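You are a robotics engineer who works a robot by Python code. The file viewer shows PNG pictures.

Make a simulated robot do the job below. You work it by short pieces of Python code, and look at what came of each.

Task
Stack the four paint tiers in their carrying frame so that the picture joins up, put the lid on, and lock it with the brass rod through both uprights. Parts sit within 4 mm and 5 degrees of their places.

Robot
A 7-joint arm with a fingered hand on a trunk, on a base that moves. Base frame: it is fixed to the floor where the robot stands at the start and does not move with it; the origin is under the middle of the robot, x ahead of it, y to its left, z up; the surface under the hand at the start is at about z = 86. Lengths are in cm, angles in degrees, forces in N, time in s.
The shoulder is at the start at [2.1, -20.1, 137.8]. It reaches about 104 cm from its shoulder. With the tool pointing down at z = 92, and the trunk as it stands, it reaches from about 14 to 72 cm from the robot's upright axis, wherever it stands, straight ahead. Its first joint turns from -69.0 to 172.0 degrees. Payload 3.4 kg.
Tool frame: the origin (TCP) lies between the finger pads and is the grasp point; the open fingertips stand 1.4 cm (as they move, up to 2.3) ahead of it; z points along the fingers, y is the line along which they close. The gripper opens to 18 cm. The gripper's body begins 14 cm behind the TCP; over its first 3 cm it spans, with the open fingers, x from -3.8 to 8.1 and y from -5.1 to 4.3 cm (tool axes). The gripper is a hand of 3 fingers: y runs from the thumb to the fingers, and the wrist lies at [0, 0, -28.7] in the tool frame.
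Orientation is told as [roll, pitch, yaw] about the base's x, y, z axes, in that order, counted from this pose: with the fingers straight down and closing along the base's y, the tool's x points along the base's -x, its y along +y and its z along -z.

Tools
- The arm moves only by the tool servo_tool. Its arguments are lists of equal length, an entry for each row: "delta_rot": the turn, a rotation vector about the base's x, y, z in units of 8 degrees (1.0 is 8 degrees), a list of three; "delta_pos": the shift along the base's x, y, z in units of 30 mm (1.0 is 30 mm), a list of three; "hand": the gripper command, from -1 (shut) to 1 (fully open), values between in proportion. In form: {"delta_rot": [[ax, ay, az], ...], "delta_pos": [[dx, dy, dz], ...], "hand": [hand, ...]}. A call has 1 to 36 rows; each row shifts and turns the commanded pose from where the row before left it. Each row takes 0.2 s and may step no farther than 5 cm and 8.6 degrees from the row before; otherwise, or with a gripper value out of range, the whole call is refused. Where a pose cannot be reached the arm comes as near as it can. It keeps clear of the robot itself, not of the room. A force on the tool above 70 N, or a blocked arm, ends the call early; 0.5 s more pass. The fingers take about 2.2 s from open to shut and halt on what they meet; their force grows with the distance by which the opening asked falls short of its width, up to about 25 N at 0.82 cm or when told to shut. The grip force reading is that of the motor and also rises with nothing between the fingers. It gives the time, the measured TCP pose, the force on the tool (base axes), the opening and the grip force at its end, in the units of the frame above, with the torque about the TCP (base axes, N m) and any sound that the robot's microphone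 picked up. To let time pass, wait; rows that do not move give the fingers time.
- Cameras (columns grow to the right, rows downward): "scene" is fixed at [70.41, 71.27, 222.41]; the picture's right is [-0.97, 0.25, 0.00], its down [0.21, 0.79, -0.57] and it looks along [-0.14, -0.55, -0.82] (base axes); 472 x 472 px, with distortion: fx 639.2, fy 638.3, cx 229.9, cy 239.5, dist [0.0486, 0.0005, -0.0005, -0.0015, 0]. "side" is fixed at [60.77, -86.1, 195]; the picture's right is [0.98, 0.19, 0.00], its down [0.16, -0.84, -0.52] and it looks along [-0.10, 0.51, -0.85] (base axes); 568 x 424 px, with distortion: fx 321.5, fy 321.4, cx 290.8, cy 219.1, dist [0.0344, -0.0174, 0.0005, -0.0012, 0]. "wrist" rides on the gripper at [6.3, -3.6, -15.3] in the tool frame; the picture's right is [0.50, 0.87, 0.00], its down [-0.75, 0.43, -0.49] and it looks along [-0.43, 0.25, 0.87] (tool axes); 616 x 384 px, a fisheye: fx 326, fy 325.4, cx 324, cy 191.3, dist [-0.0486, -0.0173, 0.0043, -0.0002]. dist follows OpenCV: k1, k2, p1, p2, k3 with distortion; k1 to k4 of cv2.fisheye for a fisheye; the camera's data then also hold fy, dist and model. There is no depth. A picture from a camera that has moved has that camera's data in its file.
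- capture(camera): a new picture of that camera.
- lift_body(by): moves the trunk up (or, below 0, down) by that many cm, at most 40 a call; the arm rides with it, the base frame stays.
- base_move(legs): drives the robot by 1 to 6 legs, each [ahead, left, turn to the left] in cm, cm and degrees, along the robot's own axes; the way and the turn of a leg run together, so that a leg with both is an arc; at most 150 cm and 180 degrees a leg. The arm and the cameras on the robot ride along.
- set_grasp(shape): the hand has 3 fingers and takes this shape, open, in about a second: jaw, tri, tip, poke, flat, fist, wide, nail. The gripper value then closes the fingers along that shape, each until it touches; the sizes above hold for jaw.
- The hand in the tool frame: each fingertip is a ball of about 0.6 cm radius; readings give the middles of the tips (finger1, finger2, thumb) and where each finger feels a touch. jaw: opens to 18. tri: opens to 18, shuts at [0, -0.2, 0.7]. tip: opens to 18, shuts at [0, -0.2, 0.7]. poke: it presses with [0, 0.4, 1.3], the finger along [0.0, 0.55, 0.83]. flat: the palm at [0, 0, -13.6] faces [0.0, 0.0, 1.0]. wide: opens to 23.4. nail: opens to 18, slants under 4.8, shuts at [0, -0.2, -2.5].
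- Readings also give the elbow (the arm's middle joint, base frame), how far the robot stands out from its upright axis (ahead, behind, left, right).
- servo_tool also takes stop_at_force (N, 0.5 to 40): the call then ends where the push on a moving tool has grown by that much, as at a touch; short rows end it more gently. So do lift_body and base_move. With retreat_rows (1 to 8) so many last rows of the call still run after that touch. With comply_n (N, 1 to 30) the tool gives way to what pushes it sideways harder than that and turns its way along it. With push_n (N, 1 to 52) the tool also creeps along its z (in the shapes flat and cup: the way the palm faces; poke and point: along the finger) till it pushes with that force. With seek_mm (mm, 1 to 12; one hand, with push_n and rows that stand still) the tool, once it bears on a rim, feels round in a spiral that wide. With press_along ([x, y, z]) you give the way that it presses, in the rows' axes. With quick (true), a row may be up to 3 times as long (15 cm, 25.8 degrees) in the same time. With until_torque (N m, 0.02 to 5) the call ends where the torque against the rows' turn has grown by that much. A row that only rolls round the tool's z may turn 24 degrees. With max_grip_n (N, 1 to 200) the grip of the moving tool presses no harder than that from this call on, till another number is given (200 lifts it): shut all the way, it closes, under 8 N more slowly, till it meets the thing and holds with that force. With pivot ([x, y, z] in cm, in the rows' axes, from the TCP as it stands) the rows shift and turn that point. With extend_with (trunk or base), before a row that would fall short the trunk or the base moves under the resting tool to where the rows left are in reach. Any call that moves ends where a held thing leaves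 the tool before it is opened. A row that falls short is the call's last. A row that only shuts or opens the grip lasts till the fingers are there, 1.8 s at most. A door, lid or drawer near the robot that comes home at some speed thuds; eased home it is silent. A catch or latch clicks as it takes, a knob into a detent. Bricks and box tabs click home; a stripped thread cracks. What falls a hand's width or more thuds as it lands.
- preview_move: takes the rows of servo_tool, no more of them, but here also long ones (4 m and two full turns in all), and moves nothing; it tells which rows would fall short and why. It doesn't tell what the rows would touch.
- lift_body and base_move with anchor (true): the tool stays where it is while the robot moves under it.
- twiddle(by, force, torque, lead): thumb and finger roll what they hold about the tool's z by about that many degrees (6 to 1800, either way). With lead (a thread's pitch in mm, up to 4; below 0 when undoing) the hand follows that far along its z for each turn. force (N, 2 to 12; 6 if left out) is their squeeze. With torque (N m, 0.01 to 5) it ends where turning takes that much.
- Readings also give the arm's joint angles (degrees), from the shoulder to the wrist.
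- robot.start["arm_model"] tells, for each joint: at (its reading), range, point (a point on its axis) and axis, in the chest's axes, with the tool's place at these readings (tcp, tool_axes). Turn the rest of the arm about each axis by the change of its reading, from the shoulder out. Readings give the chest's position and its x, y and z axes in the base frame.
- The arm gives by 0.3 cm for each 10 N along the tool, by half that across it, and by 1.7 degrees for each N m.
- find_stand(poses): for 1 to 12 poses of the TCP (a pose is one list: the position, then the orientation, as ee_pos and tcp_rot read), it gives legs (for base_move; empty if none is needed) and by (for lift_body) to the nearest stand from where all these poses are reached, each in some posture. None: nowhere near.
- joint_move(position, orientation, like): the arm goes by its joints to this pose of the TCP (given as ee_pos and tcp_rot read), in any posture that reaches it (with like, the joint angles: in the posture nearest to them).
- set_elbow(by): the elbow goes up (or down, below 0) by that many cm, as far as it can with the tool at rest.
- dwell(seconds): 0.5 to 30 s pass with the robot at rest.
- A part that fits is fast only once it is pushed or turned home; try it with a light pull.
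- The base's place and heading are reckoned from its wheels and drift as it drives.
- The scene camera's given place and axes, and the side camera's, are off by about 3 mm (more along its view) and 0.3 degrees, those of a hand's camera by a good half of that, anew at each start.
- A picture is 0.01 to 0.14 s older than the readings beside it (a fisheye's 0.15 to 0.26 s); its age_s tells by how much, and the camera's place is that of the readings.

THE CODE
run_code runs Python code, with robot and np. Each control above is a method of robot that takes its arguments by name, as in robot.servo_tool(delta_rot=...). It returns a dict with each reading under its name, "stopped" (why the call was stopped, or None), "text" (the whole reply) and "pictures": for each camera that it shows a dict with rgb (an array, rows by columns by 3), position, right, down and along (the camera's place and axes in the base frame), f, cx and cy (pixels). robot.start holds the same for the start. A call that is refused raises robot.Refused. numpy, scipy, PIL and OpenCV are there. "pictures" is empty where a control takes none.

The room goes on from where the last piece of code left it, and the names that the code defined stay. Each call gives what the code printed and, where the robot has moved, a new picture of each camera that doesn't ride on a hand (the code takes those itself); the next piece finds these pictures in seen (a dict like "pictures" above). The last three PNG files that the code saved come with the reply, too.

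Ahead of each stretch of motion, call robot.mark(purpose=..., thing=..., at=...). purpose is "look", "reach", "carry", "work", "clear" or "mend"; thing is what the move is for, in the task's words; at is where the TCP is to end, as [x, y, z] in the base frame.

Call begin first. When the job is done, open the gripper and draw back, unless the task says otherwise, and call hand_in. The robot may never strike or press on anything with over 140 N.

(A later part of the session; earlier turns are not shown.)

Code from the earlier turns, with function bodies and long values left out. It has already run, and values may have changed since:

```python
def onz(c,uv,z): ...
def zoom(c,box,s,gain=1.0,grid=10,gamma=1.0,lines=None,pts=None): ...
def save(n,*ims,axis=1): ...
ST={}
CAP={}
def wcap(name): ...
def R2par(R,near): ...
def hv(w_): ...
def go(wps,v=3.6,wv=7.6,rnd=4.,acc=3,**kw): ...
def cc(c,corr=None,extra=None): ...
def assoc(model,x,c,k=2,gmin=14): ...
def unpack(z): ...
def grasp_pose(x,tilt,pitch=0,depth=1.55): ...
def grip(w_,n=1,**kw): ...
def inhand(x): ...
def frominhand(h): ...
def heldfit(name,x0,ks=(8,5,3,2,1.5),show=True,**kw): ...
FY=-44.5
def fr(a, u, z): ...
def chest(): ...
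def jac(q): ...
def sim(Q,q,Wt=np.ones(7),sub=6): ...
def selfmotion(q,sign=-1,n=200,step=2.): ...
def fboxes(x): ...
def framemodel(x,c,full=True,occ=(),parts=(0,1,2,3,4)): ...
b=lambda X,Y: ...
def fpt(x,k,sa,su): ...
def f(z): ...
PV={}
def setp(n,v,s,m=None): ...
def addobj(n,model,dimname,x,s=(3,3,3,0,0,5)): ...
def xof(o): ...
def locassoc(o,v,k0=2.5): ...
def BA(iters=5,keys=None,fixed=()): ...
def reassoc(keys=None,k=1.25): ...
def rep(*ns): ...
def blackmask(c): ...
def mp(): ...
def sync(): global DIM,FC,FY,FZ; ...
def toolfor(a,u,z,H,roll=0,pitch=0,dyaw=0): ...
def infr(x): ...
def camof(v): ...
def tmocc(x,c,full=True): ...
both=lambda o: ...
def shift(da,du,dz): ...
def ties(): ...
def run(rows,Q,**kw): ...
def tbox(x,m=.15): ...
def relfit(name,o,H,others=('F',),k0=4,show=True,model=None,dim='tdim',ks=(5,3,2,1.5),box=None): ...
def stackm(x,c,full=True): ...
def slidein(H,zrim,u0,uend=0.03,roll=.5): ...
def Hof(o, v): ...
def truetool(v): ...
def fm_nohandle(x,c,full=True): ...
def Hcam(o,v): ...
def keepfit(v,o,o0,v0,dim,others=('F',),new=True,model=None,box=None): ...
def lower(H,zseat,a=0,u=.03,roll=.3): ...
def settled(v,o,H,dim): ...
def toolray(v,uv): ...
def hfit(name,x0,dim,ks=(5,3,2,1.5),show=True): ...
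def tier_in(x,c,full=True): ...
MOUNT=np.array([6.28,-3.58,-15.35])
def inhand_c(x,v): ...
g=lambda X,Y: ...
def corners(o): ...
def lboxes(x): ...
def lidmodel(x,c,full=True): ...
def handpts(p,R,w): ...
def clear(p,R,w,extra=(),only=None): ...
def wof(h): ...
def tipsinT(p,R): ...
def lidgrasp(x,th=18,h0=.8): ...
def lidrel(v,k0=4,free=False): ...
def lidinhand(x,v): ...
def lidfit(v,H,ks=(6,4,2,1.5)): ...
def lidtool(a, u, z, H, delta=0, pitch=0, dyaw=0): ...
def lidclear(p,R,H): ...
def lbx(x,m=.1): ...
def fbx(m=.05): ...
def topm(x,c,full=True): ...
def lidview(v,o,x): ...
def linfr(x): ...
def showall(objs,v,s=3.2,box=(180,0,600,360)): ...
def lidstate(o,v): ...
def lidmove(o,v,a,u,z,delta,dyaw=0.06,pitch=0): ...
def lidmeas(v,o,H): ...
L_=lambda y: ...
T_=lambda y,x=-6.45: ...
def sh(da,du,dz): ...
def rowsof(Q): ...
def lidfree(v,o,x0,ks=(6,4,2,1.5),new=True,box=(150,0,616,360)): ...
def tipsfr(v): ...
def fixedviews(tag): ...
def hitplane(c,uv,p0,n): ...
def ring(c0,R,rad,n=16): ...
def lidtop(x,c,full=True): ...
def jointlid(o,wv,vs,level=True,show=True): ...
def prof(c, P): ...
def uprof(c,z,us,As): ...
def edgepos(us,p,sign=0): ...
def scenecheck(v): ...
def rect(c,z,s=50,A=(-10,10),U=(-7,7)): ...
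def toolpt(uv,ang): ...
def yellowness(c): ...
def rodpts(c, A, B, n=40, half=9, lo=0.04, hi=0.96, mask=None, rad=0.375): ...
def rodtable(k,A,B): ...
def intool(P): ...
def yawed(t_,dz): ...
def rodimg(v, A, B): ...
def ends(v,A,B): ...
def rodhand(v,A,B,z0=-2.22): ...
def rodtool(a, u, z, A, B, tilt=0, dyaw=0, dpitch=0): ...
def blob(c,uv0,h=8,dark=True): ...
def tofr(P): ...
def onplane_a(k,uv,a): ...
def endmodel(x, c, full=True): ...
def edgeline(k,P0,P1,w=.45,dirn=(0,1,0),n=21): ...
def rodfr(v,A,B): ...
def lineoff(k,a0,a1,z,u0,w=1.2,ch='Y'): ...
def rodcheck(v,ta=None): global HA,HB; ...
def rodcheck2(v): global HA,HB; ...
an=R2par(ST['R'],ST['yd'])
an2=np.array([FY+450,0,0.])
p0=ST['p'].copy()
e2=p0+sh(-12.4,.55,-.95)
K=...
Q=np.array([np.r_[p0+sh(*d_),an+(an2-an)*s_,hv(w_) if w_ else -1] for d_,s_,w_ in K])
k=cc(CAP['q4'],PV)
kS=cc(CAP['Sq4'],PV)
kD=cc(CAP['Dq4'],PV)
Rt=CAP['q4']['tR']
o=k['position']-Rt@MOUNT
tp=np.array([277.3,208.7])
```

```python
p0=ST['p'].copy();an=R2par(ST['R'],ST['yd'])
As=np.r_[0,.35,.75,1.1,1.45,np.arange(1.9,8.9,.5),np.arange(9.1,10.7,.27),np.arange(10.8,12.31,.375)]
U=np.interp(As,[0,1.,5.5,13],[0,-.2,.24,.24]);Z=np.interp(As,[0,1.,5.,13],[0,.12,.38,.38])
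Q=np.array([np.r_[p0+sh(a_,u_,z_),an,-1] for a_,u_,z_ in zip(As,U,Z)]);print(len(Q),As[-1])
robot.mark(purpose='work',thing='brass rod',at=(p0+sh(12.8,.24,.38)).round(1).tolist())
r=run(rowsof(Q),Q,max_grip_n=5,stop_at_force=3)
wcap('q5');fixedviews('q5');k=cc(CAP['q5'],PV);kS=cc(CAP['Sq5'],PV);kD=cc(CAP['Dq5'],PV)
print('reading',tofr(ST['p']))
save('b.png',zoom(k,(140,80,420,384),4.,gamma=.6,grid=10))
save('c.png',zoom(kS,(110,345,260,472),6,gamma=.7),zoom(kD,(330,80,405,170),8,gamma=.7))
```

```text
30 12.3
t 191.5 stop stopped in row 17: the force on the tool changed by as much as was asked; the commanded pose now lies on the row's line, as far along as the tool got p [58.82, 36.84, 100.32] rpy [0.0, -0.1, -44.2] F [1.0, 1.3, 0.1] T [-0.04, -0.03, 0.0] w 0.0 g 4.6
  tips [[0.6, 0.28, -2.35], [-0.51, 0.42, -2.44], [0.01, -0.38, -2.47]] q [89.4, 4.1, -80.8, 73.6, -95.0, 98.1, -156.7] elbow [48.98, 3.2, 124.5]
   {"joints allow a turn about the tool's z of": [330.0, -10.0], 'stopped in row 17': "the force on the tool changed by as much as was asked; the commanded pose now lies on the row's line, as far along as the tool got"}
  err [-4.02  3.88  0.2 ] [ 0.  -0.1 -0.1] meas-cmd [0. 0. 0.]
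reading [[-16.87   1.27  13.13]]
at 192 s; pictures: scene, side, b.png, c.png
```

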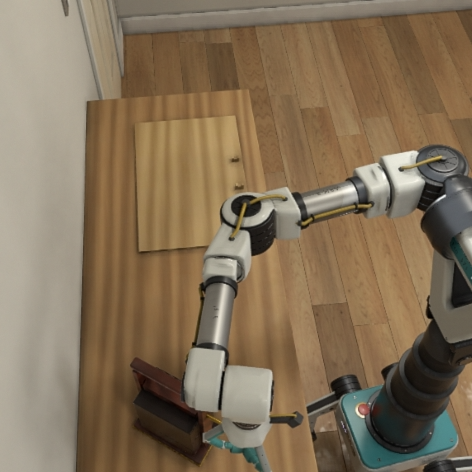

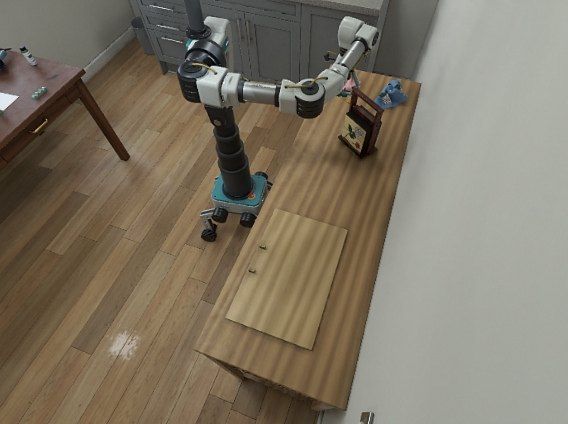

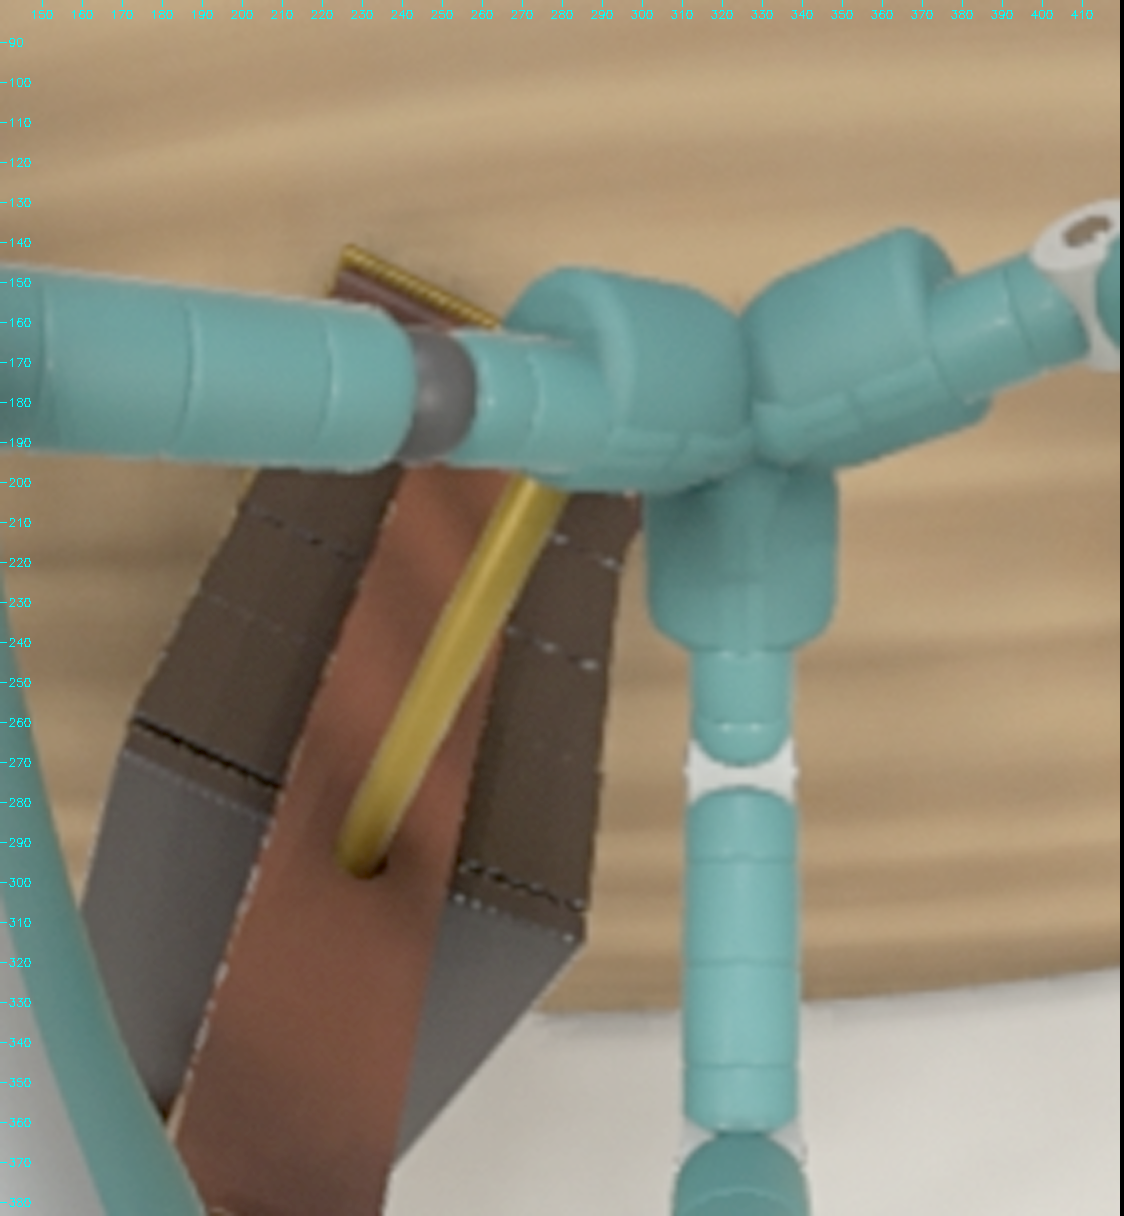

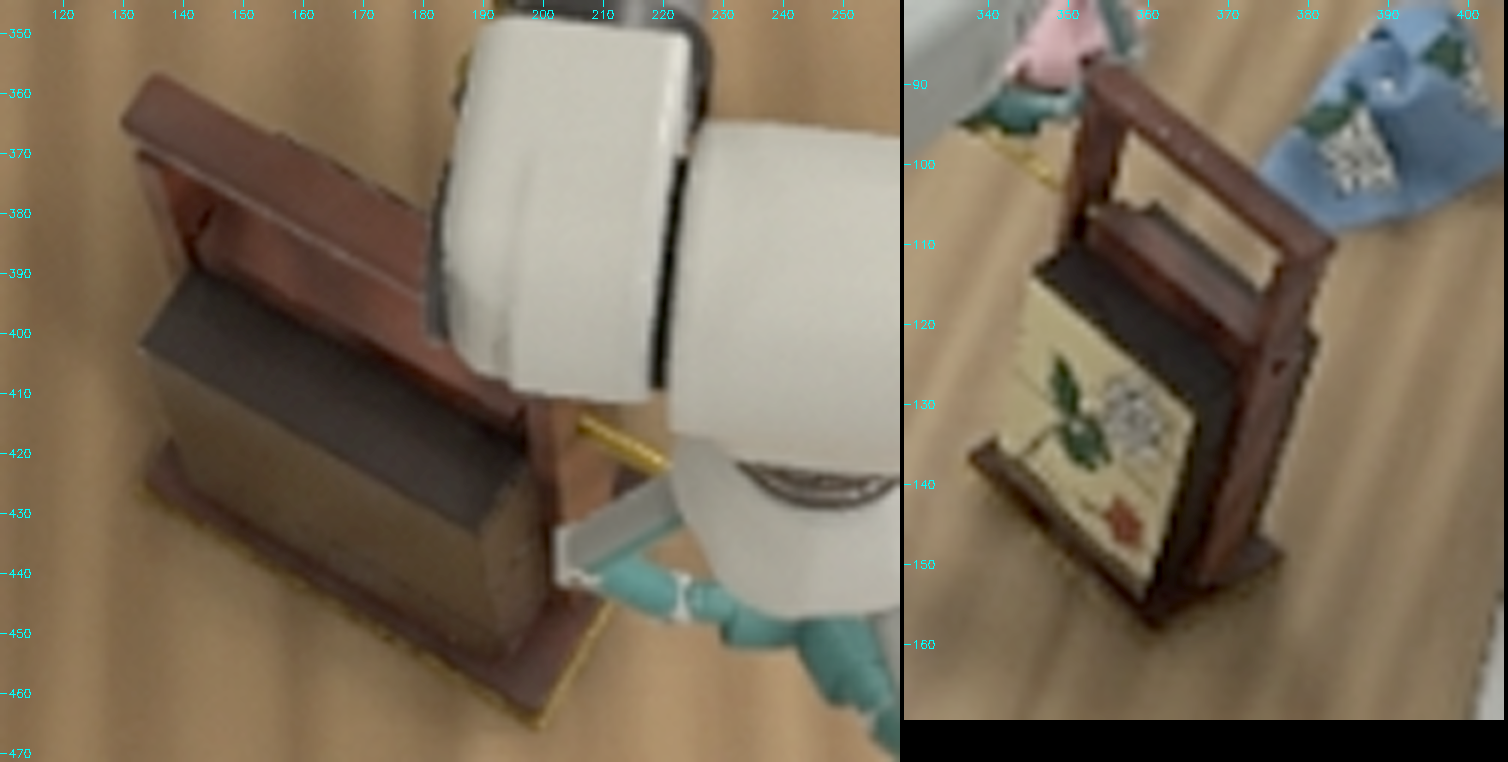

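```python
Rt=CAP['q5']['tR'];o=k['position']-Rt@MOUNT;print('virtual tcp',tofr(o),'reading',tofr(ST['p']))
D=rodpts(k,fr(-8,0,FZ+15.6),fr(-15,-.5,FZ+15.5),n=14,lo=.05,hi=.98)
print(tofr(onz(k,D[:,:2],FZ+15.6)).round(2))
print('hole',onplane_a(k,(230,293),-7.75),'upright far',edgeline(k,(-7.6,1.395,14.5),(-7.6,1.395,17.5)),'lid far',edgeline(k,(-6,4.19,14.62),(0,4.19,14.62),.6),'lid near',edgeline(k,(-6,-4.19,14.62),(0,-4.19,14.62),.6))
print('scene',lineoff(kS,-9,-8,15.68,0,.9),lineoff(kS,-10.6,-9.4,15.68,0,.9),'side',lineoff(kD,-13,-11,15.68,0,1.8),lineoff(kD,-15.5,-14,15.68,0,1.8))
def lidscene(v):
    c=cc(CAP[v],PV);us=np.linspace(3.4,5,81)
    print(v,'plate far',[round(edgepos(us,uprof(c,14.62,us,np.linspace(a0,a0+3,15)))-4.19,2) for a0 in(-6,-1.5,3)],'plate right',[round(edgepos(np.linspace(5.8,7.1,66),prof(c,np.array([[fr(a_,u_,FZ+14.62) for u_ in np.linspace(2.4,3.9,9)] for a_ in np.linspace(5.8,7.1,66)])))-6.435,2)],
      'R upright',round(edgepos(np.linspace(.8,2,61),prof(c,np.array([[fr(7.6,u,FZ+z) for z in np.linspace(16.5,20.5,21)] for u in np.linspace(.8,2,61)])))-1.395,2),'handle',[round(edgepos(np.linspace(.3,1.7,71),uprof(c,22.49,np.linspace(.3,1.7,71),np.linspace(a0,a0+3,15)))-.925,2) for a0 in(-3,3)])
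for v in('Sl11','Sl12','Sl13','Sq0','Sq4','Sq5'): lidscene(v)
save('b.png',zoom(k,(200,160,330,310),8,gamma=.6,grid=10))
save('c.png',rect(cc(CAP['Sq4'],PV),14.62,45),rect(kS,14.62,45))
```

```text
virtual tcp [[-16.85   1.24  12.9 ]] reading [[-16.87   1.27  13.13]]
[[ -8.36  -0.17  15.6 ]
 [ -8.86  -0.21  15.6 ]
 [ -9.37  -0.22  15.6 ]
 [ -9.88  -0.24  15.6 ]
 [-10.39  -0.25  15.6 ]
 [-10.89  -0.27  15.6 ]
 [-11.4   -0.3   15.6 ]
 [-11.9   -0.31  15.6 ]
 [-12.41  -0.34  15.6 ]
 [-12.91  -0.34  15.6 ]
 [-13.42  -0.36  15.6 ]
 [-13.92  -0.37  15.6 ]
 [-14.42  -0.42  15.6 ]
 [-14.92  -0.43  15.6 ]]
hole [[-7.75 -0.02 15.3 ]] upright far [0.06, 0.04, 0.03] lid far [-0.08, -0.04, -0.02] lid near [0.04, 0.07, 0.09]
scene -0.1 -0.08 side -0.26 -0.09
Sl11 plate far [-0.08, -0.06, -0.06] plate right [0.05] R upright 0.01 handle [0.18, 0.18]
Sl12 plate far [0.02, 0.03, 0.04] plate right [0.04] R upright 0.02 handle [-0.11, 0.19]
Sl13 plate far [0.17, 0.18, 0.19] plate right [0.05] R upright 0.01 handle [-0.1, 0.19]
Sq0 plate far [0.17, 0.16, 0.19] plate right [0.03] R upright 0.02 handle [0.17, 0.19]
Sq4 plate far [0.11, 0.14, 0.18] plate right [0.02] R upright 0.01 handle [0.17, 0.19]
Sq5 plate far [0.17, 0.23, 0.29] plate right [0.04] R upright 0.03 handle [-0.11, 0.18]
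at 192 s; pictures: b.png, c.png
```

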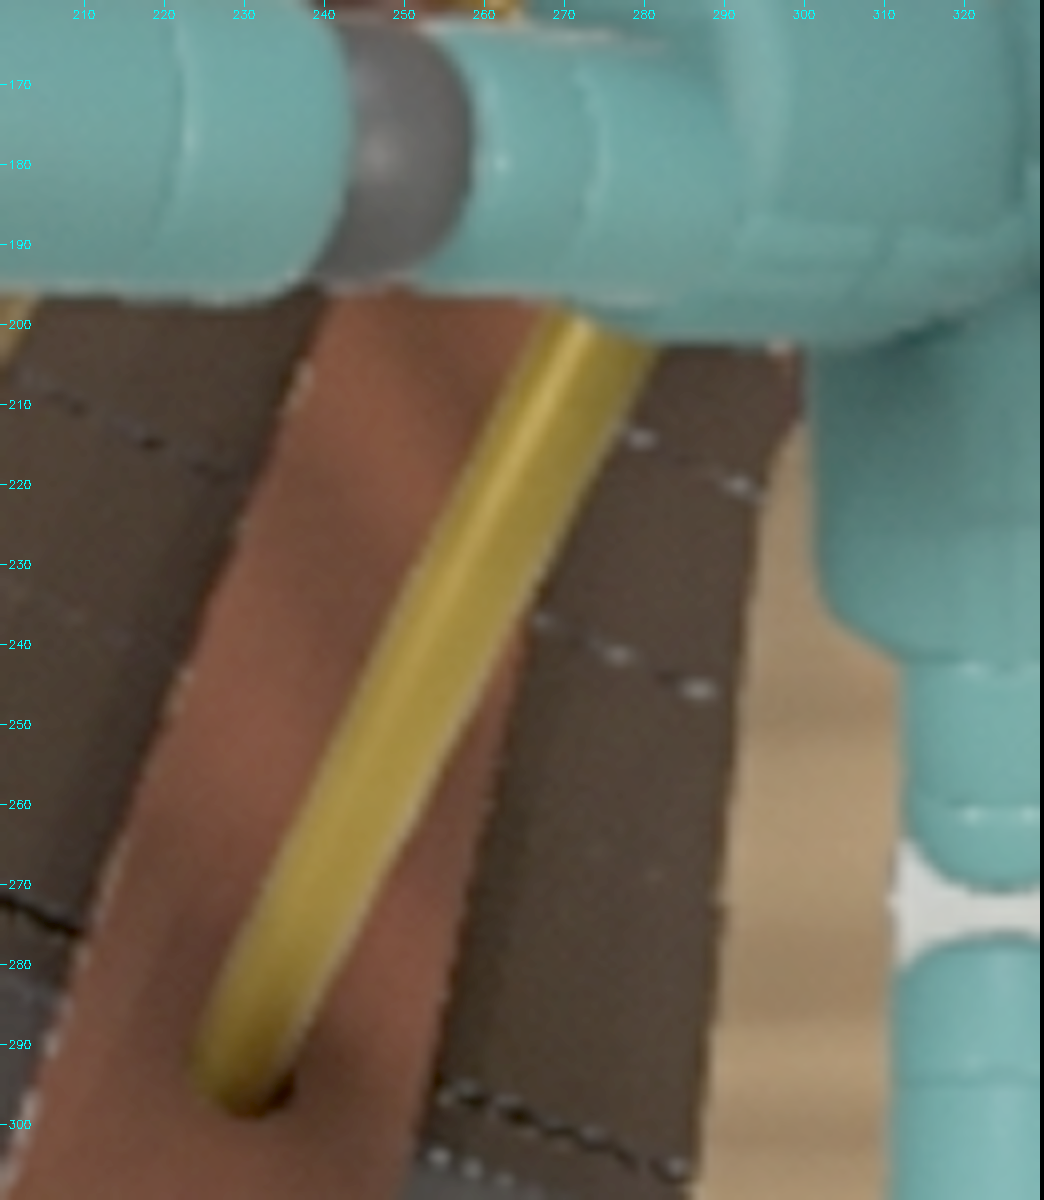

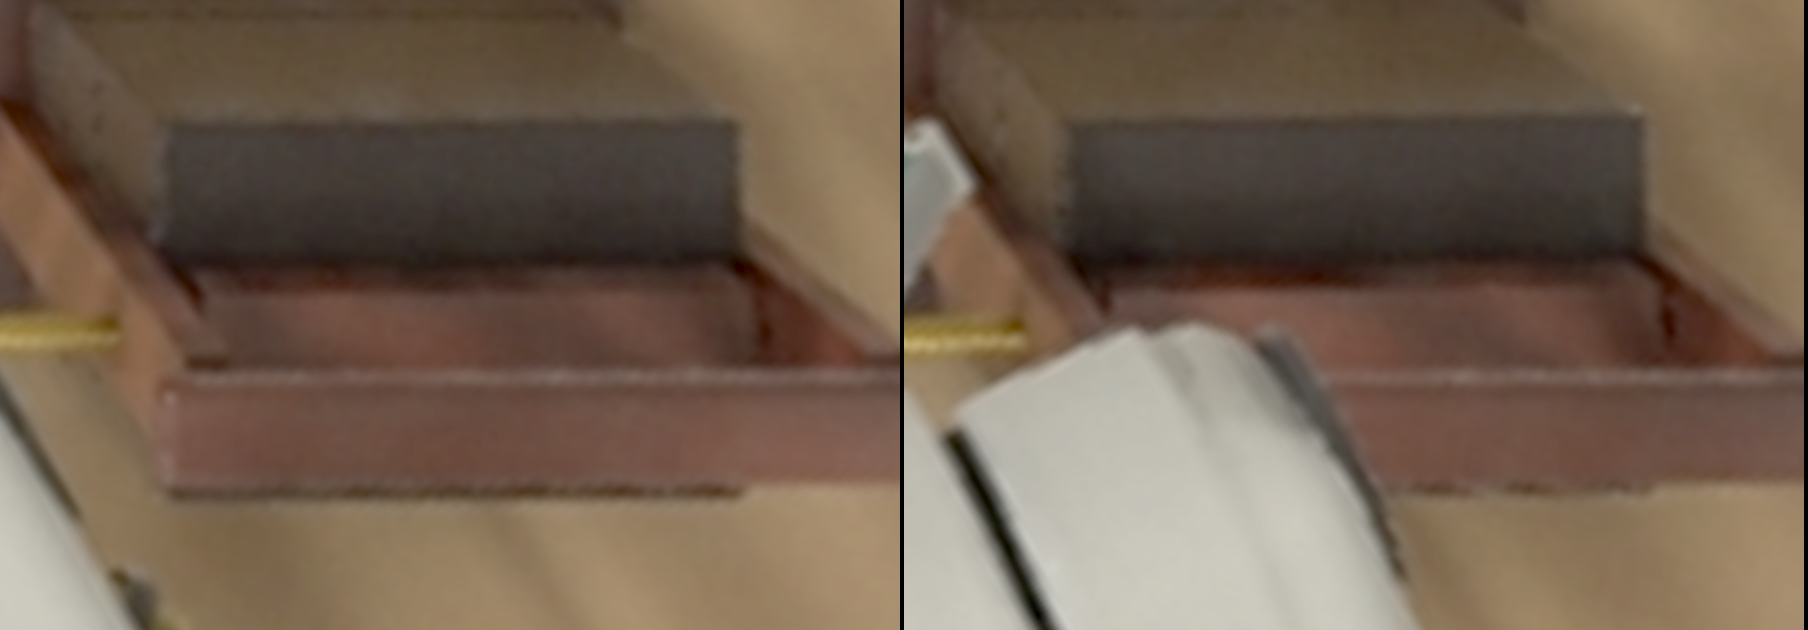

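```python
p0=ST['p'].copy();an=R2par(ST['R'],ST['yd'])
robot.mark(purpose='mend',thing='brass rod',at=(p0+sh(2,-1.3,.1)).round(1).tolist())
K=[((0,0,0),0),((-.4,0,0),0),((-.65,-.2,0),2.6),((-.65,-.8,.05),2.6),((-.5,-1.3,.1),2.6)]
Q=np.array([np.r_[p0+sh(*d_),an,hv(w_) if w_ else -1] for d_,w_ in K]);run(rowsof(Q),Q)
def tailmeas(v,tp=None,a0=-16.2):
    global k,kS,kD
    wcap(v);fixedviews(v);k=cc(CAP[v],PV);kS=cc(CAP['S'+v],PV);kD=cc(CAP['D'+v],PV);Rt=CAP[v]['tR'];o=k['position']-Rt@MOUNT;print('virtual tcp',tofr(o).round(2),'reading',tofr(ST['p']).round(2))
    D=rodpts(k,fr(-8,0,FZ+15.6),fr(a0+.6,-.3,FZ+15.6),n=14,lo=.05,hi=.98)
    if len(D)>2:
        G=tofr(onz(k,D[:,:2],FZ+15.6));pf=np.polyfit(G[:,0],G[:,1],1);print('rod line: u at hole',np.polyval(pf,-7.75).round(2),'at tail',np.polyval(pf,a0).round(2),'yaw',np.degrees(pf[0]).round(2),len(D))
    print('upright far',edgeline(k,(-7.6,1.395,14.5),(-7.6,1.395,17.5)),'lid far',edgeline(k,(-6,4.19,14.62),(0,4.19,14.62),.6),'lid near',edgeline(k,(-6,-4.19,14.62),(0,-4.19,14.62),.6))
    lidscene('S'+v)
tailmeas('q6')
print('scene',lineoff(kS,-9,-8,15.68,0,.9),lineoff(kS,-10.6,-9.4,15.68,0,.9),'side',lineoff(kD,-13,-11,15.68,0,1.8),lineoff(kD,-15,-13.5,15.68,0,1.8))
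save('b.png',zoom(k,(150,120,400,384),5,gamma=.6,grid=10))
```

```text
t 193.7 stop None p [57.68, 36.34, 100.15] rpy [0.1, 0.0, -44.2] F [0.5, -0.6, 0.2] T [0.02, 0.0, -0.01] w 2.52 g 0.0
  tips [[1.73, 1.04, -2.41], [-1.58, 0.91, -2.37], [0.01, -1.96, -2.44]] q [89.2, 5.4, -80.8, 76.9, -94.8, 98.2, -154.8] elbow [49.16, 2.3, 124.24]
   {"joints allow a turn about the tool's z of": [330.0, -10.0]}
  err [ 0.13  0.08 -0.27] [0.  0.1 0.1] meas-cmd [ 0.13  0.08 -0.27]
virtual tcp [[-17.3    0.05  12.81]] reading [[-17.33   0.11  12.96]]
rod line: u at hole -0.07 at tail -0.31 yaw 1.62 11
upright far [0.1, 0.11, 0.09] lid far [0.01, 0.04, 0.07] lid near [0.14, 0.16, 0.18]
Sq6 plate far [0.17, 0.22, 0.29] plate right [0.03] R upright 0.02 handle [-0.11, 0.18]
scene -0.08 -0.21 side -0.25 -0.24
at 194 s; pictures: scene, side, b.png
```

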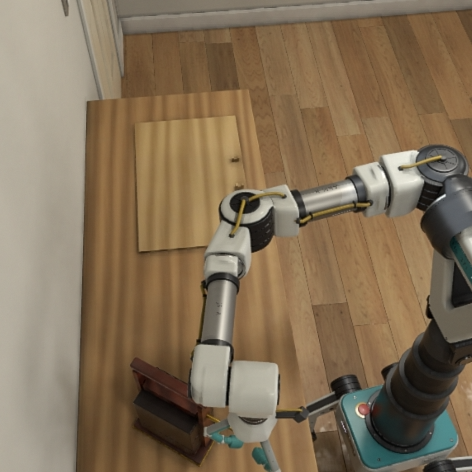

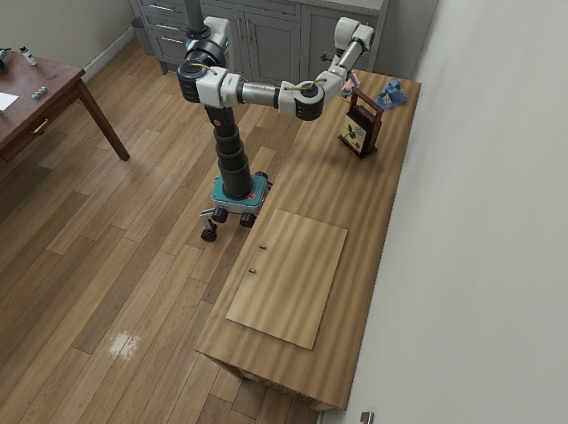

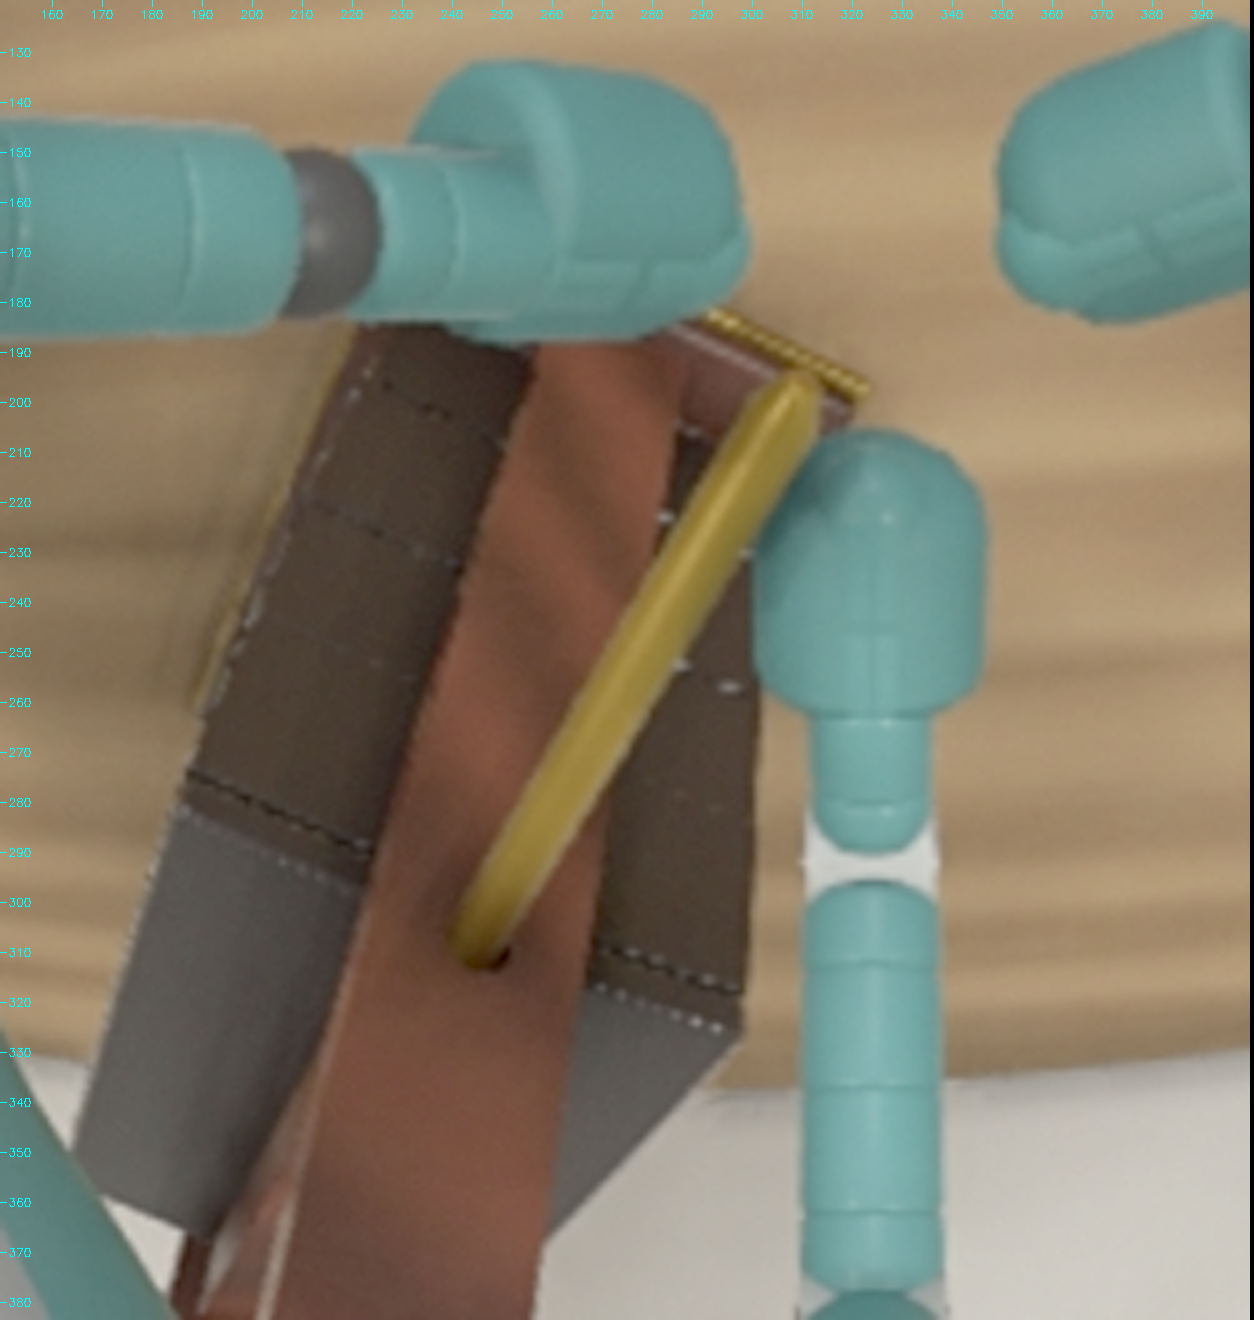

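```python
Rt=CAP['q6']['tR'];o=tofr(k['position']-Rt@MOUNT)[0]
T=tofr(onz(k,(311,195.2),FZ+15.56))[0];print('tail',T,'hole',onplane_a(k,(247,307.5),-7.75))
d=np.array([T[0]+1.35,T[1]+.04+.42,15.56-2.42])-o;print(d)
p0=ST['p'].copy();an=R2par(ST['R'],ST['yd'])
K=[(d*0,2.6),(d*.3,2.6),(d*.7,2.4),(d,2.0),(d,1.7)]
Q=np.array([np.r_[p0+sh(*d_),an,hv(w_)] for d_,w_ in K]);run(rowsof(Q),Q)
tailmeas('q7');Rt=CAP['q7']['tR'];o=tofr(k['position']-Rt@MOUNT)[0]
save('b.png',zoom(k,(200,100,420,320),6,gamma=.6,grid=10,pts=k['position']-Rt@MOUNT+CAP['q7']['tips']@Rt.T))
```

```text
tail [-16.91  -0.36  15.56] hole [[-7.75  0.13 15.44]]
[1.75 0.05 0.33]
t 195.1 stop None p [59.02, 35.14, 100.6] rpy [0.1, 0.0, -44.2] F [0.5, -0.5, -0.3] T [-0.01, 0.01, -0.01] w 1.76 g 0.1
  tips [[1.16, 0.63, -2.57], [-1.21, 0.74, -2.45], [-0.03, -1.4, -2.71]] q [89.5, 6.6, -80.6, 75.9, -94.6, 98.4, -156.9] elbow [49.0, 1.38, 124.54]
   {"joints allow a turn about the tool's z of": [330.0, -10.0]}
  err [ 0.06 -0.01  0.12] [0. 0. 0.] meas-cmd [ 0.19  0.07 -0.15]
virtual tcp [[-15.61   0.09  13.35]] reading [[-15.53   0.19  13.41]]
rod line: u at hole -0.1 at tail -0.3 yaw 1.38 8
upright far [0.05, 0.05, 0.05] lid far [0.01, 0.05, 0.07] lid near [0.07, 0.09, 0.1]
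Sq7 plate far [0.18, 0.22, 0.29] plate right [0.03] R upright 0.01 handle [-0.1, 0.18]
at 195 s; pictures: scene, side, b.png
```

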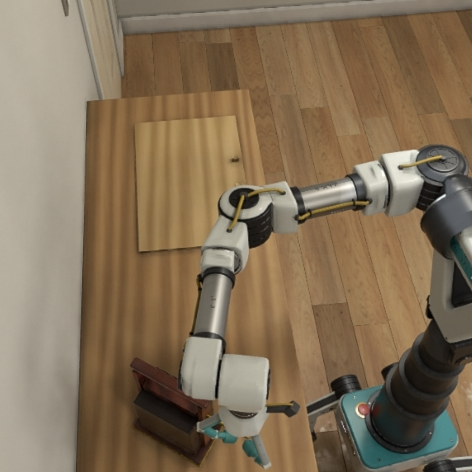

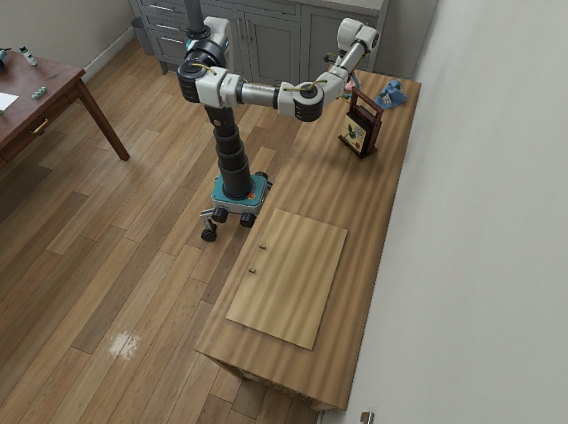

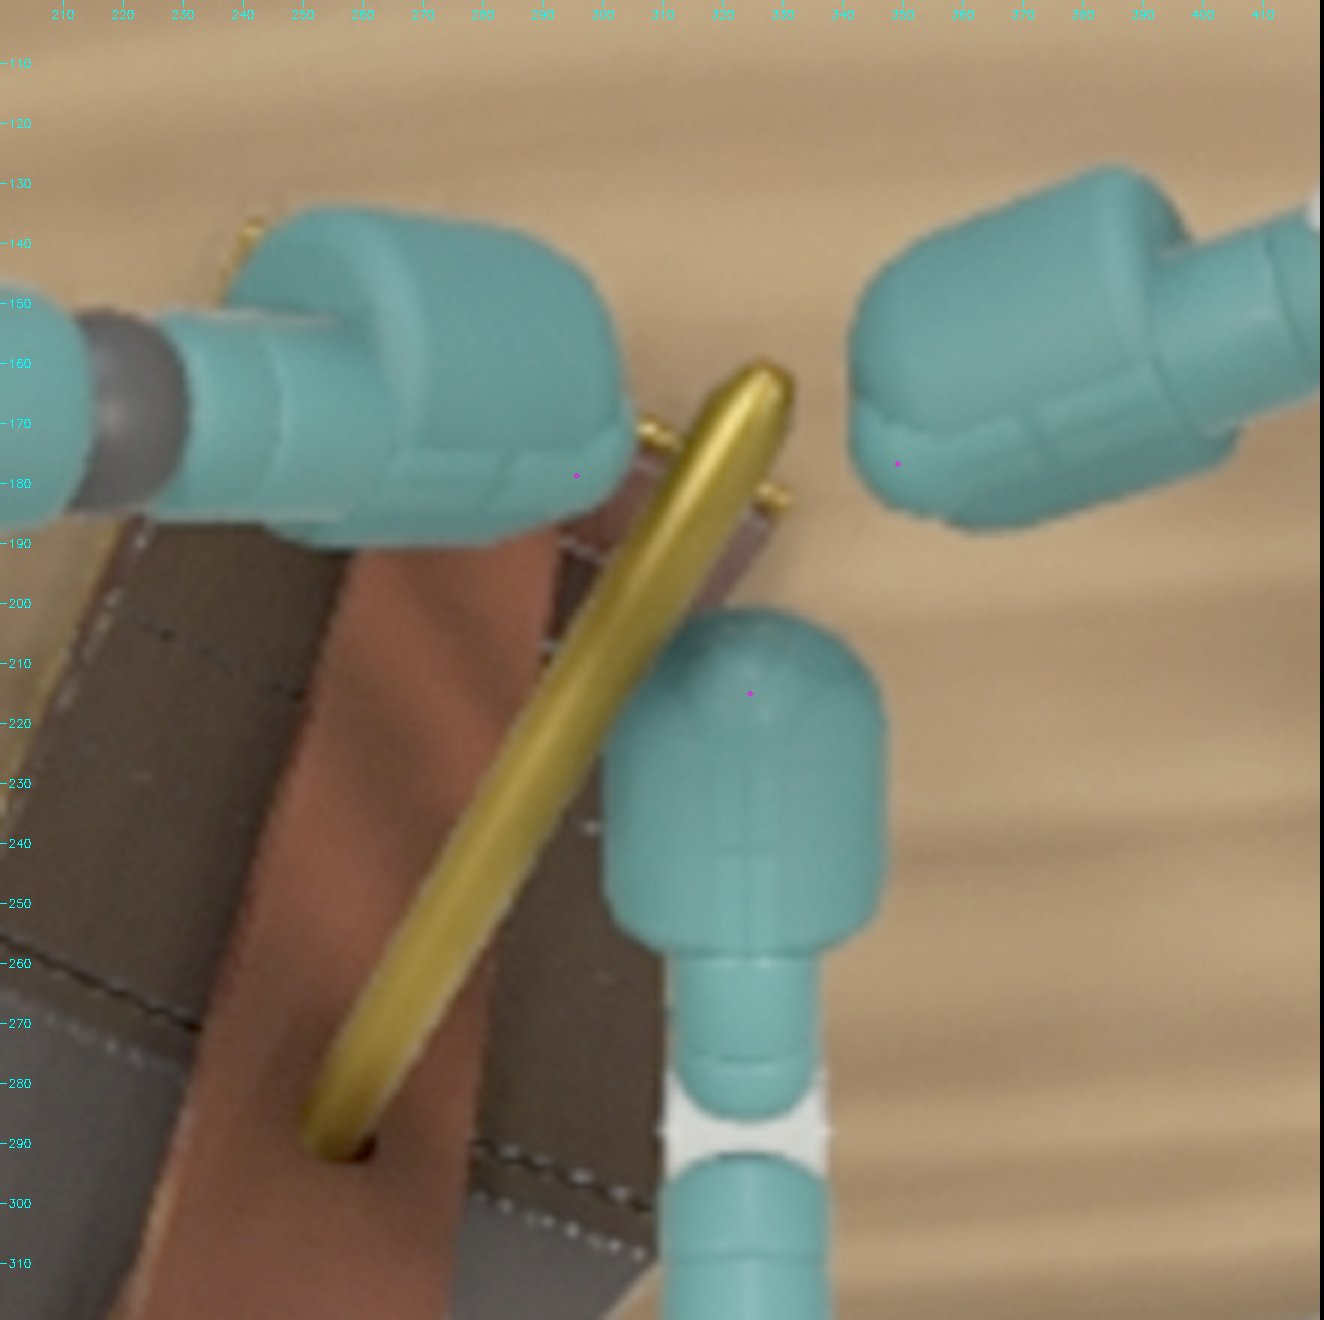

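```python
p0=ST['p'].copy();an=R2par(ST['R'],ST['yd'])
K=[((0,0,0),1.7),((-.05,.03,-.32),1.7),((-.05,.03,-.32),1.7)]+[((-.05,.03,-.32),0)]*4
Q=np.array([np.r_[p0+sh(*d_),an,hv(w_) if w_ else -1] for d_,w_ in K]);run(rowsof(Q),Q,max_grip_n=5)
tailmeas('q8');save('c.png',zoom(k,(200,100,420,320),4,gamma=.6,grid=10))
```

```text
t 196.8 stop None p [59.02, 35.32, 100.19] rpy [0.1, 0.0, -44.2] F [0.7, 0.6, 0.4] T [0.0, -0.02, 0.0] w 0.59 g 5.2
  tips [[0.55, 0.53, -2.61], [-0.41, 0.41, -2.53], [0.0, -1.08, -2.5]] q [89.3, 6.4, -80.7, 75.7, -94.8, 98.1, -157.0] elbow [48.94, 1.34, 124.55]
   {'mean force': [0.2, -0.04, -0.03], 'touch': [[0.42, 0.08, -2.64], [-0.24, 0.11, -2.64], [0.01, -0.7, -2.49]], "joints allow a turn about the tool's z of": [330.0, -10.0]}
  err [ 0.01  0.12 -0.09] [0. 0. 0.] meas-cmd [ 0.2   0.19 -0.24]
virtual tcp [[-15.59   0.4   12.9 ]] reading [[-15.66   0.32  13.  ]]
rod line: u at hole 0.09 at tail -0.1 yaw 1.3 10
upright far [0.27, 0.26, 0.27] lid far [0.16, 0.21, 0.23] lid near [0.31, 0.33, 0.35]
Sq8 plate far [0.17, 0.23, 0.29] plate right [0.03] R upright 0.02 handle [-0.1, 0.19]
at 197 s; pictures: scene, side, c.png
```

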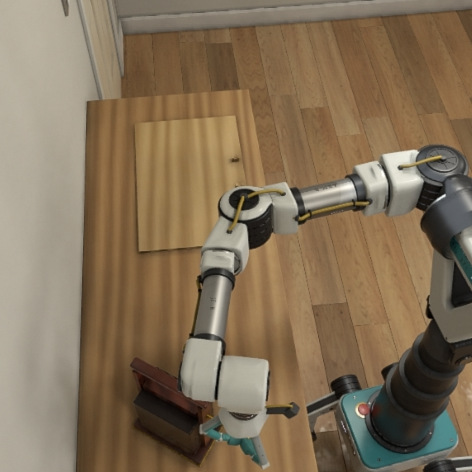

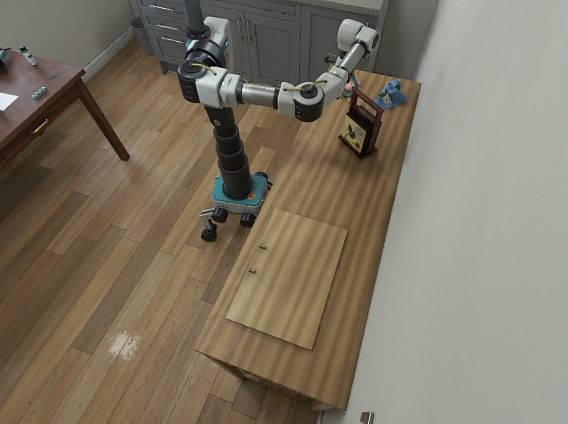

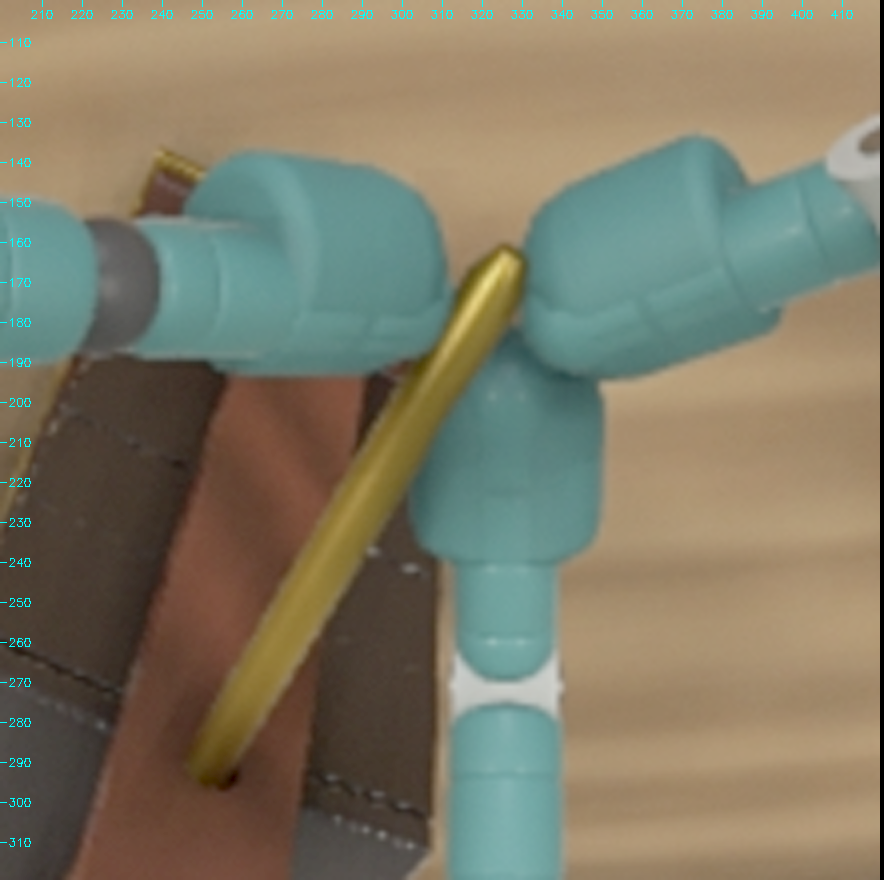

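```python
robot.mark(purpose='work',thing='brass rod',at=shift(4.4,.4,0).round(1).tolist())
go([(shift(.3,.3,.03),None,None),(shift(1.4,.5,.05),None,None)],v=.3,acc=1,rnd=.3,max_grip_n=5,stop_at_force=3.5)
tailmeas('q9',a0=-15.5);save('c.png',zoom(k,(170,100,420,340),4,gamma=.6,grid=10))
```

```text
t 198.6 stop None p [60.24, 34.55, 100.21] rpy [0.1, 0.0, -44.2] F [-2.4, -1.0, 1.0] T [0.01, 0.0, -0.04] w 0.59 g 5.3
  tips [[0.55, 0.53, -2.61], [-0.41, 0.41, -2.53], [0.0, -1.08, -2.5]] q [89.5, 6.9, -80.8, 74.2, -94.8, 98.0, -159.0] elbow [48.91, 1.07, 124.56]
   {'touch': [[0.43, 0.1, -2.62], [-0.16, 0.11, -2.72], [0.04, -0.69, -2.51]], "joints allow a turn about the tool's z of": [330.0, -10.0]}
  err [-0.13 -0.15 -0.03] [0. 0. 0.] meas-cmd [ 0.07  0.04 -0.27]
virtual tcp [[-14.29   0.61  12.89]] reading [[-14.25   0.63  13.02]]
rod line: u at hole 0.14 at tail 0.17 yaw -0.2 5
upright far [0.16, 0.16, 0.15] lid far [0.09, 0.12, 0.14] lid near [0.2, 0.22, 0.25]
Sq9 plate far [0.13, 0.19, 0.23] plate right [0.07] R upright 0.03 handle [-0.3, 0.19]
at 199 s; pictures: scene, side, c.png
```

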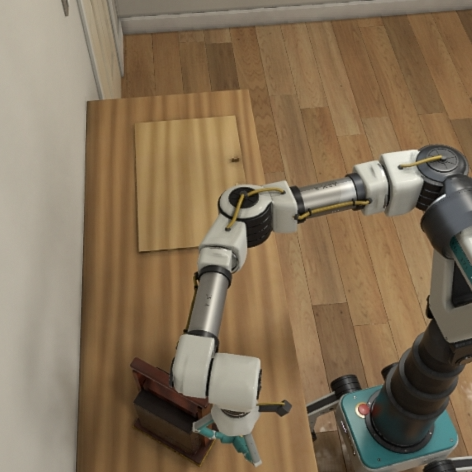

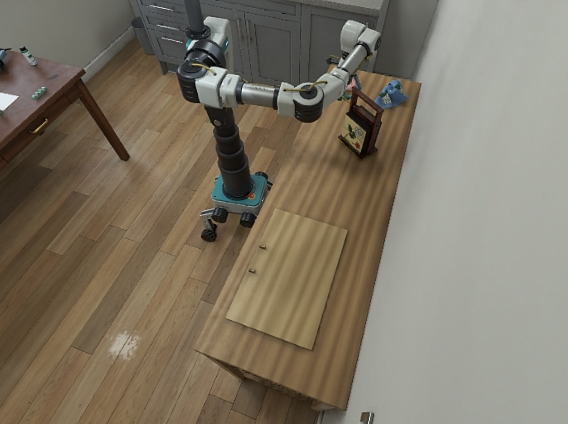

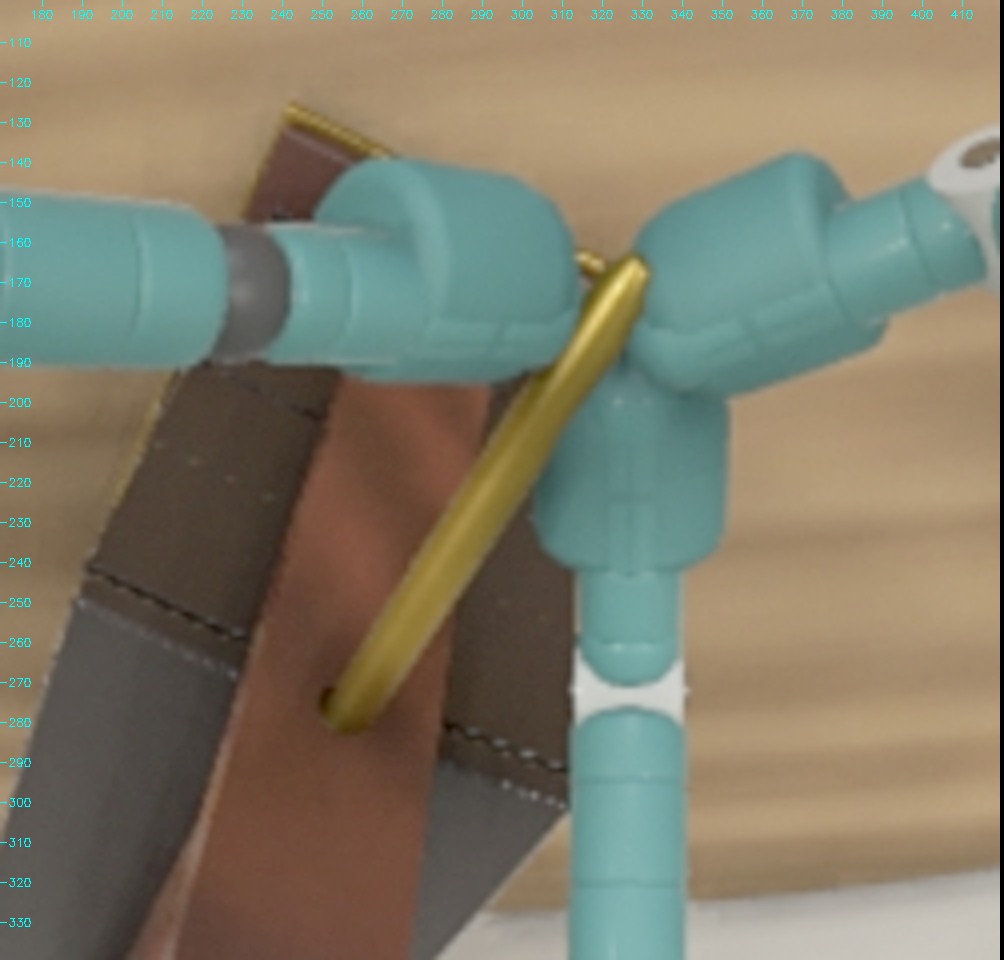

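```python
go([(shift(3.1,-.08,0),None,None)],v=.25,acc=1,max_grip_n=5,stop_at_force=3.5)
tailmeas('q10',a0=-12.3)
save('b.png',zoom(k,(170,100,420,384),4,gamma=.6,grid=10))
save('c.png',zoom(kS,(110,345,260,472),6,gamma=.7),zoom(kD,(345,95,400,150),14,gamma=.6))
```

```text
t 202.0 stop None p [62.54, 32.27, 100.31] rpy [0.1, 0.0, -44.2] F [0.6, -0.8, -0.3] T [-0.01, 0.0, 0.0] w 0.57 g 4.7
  tips [[0.55, 0.53, -2.61], [-0.41, 0.41, -2.53], [0.0, -1.08, -2.5]] q [89.7, 9.0, -80.8, 72.2, -94.9, 97.8, -163.0] elbow [48.76, -0.05, 124.43]
   {'touch': [[0.43, 0.14, -2.6], [-0.18, 0.16, -2.57], [-0.04, -0.67, -2.58]], "joints allow a turn about the tool's z of": [340.0, 0.0]}
  err [ 0.14 -0.05  0.1 ] [0. 0. 0.] meas-cmd [ 0.22 -0.01 -0.17]
virtual tcp [[-10.88   0.54  12.86]] reading [[-11.01   0.61  13.12]]
upright far [0.43, 0.44, 0.44] lid far [-0.36, -0.11, 0.5] lid near [0.0, 0.03, 0.05]
Sq10 plate far [-0.72, 0.39, 0.44] plate right [0.05] R upright 0.03 handle [-0.1, 0.19]
at 202 s; pictures: scene, side, b.png, c.png
```

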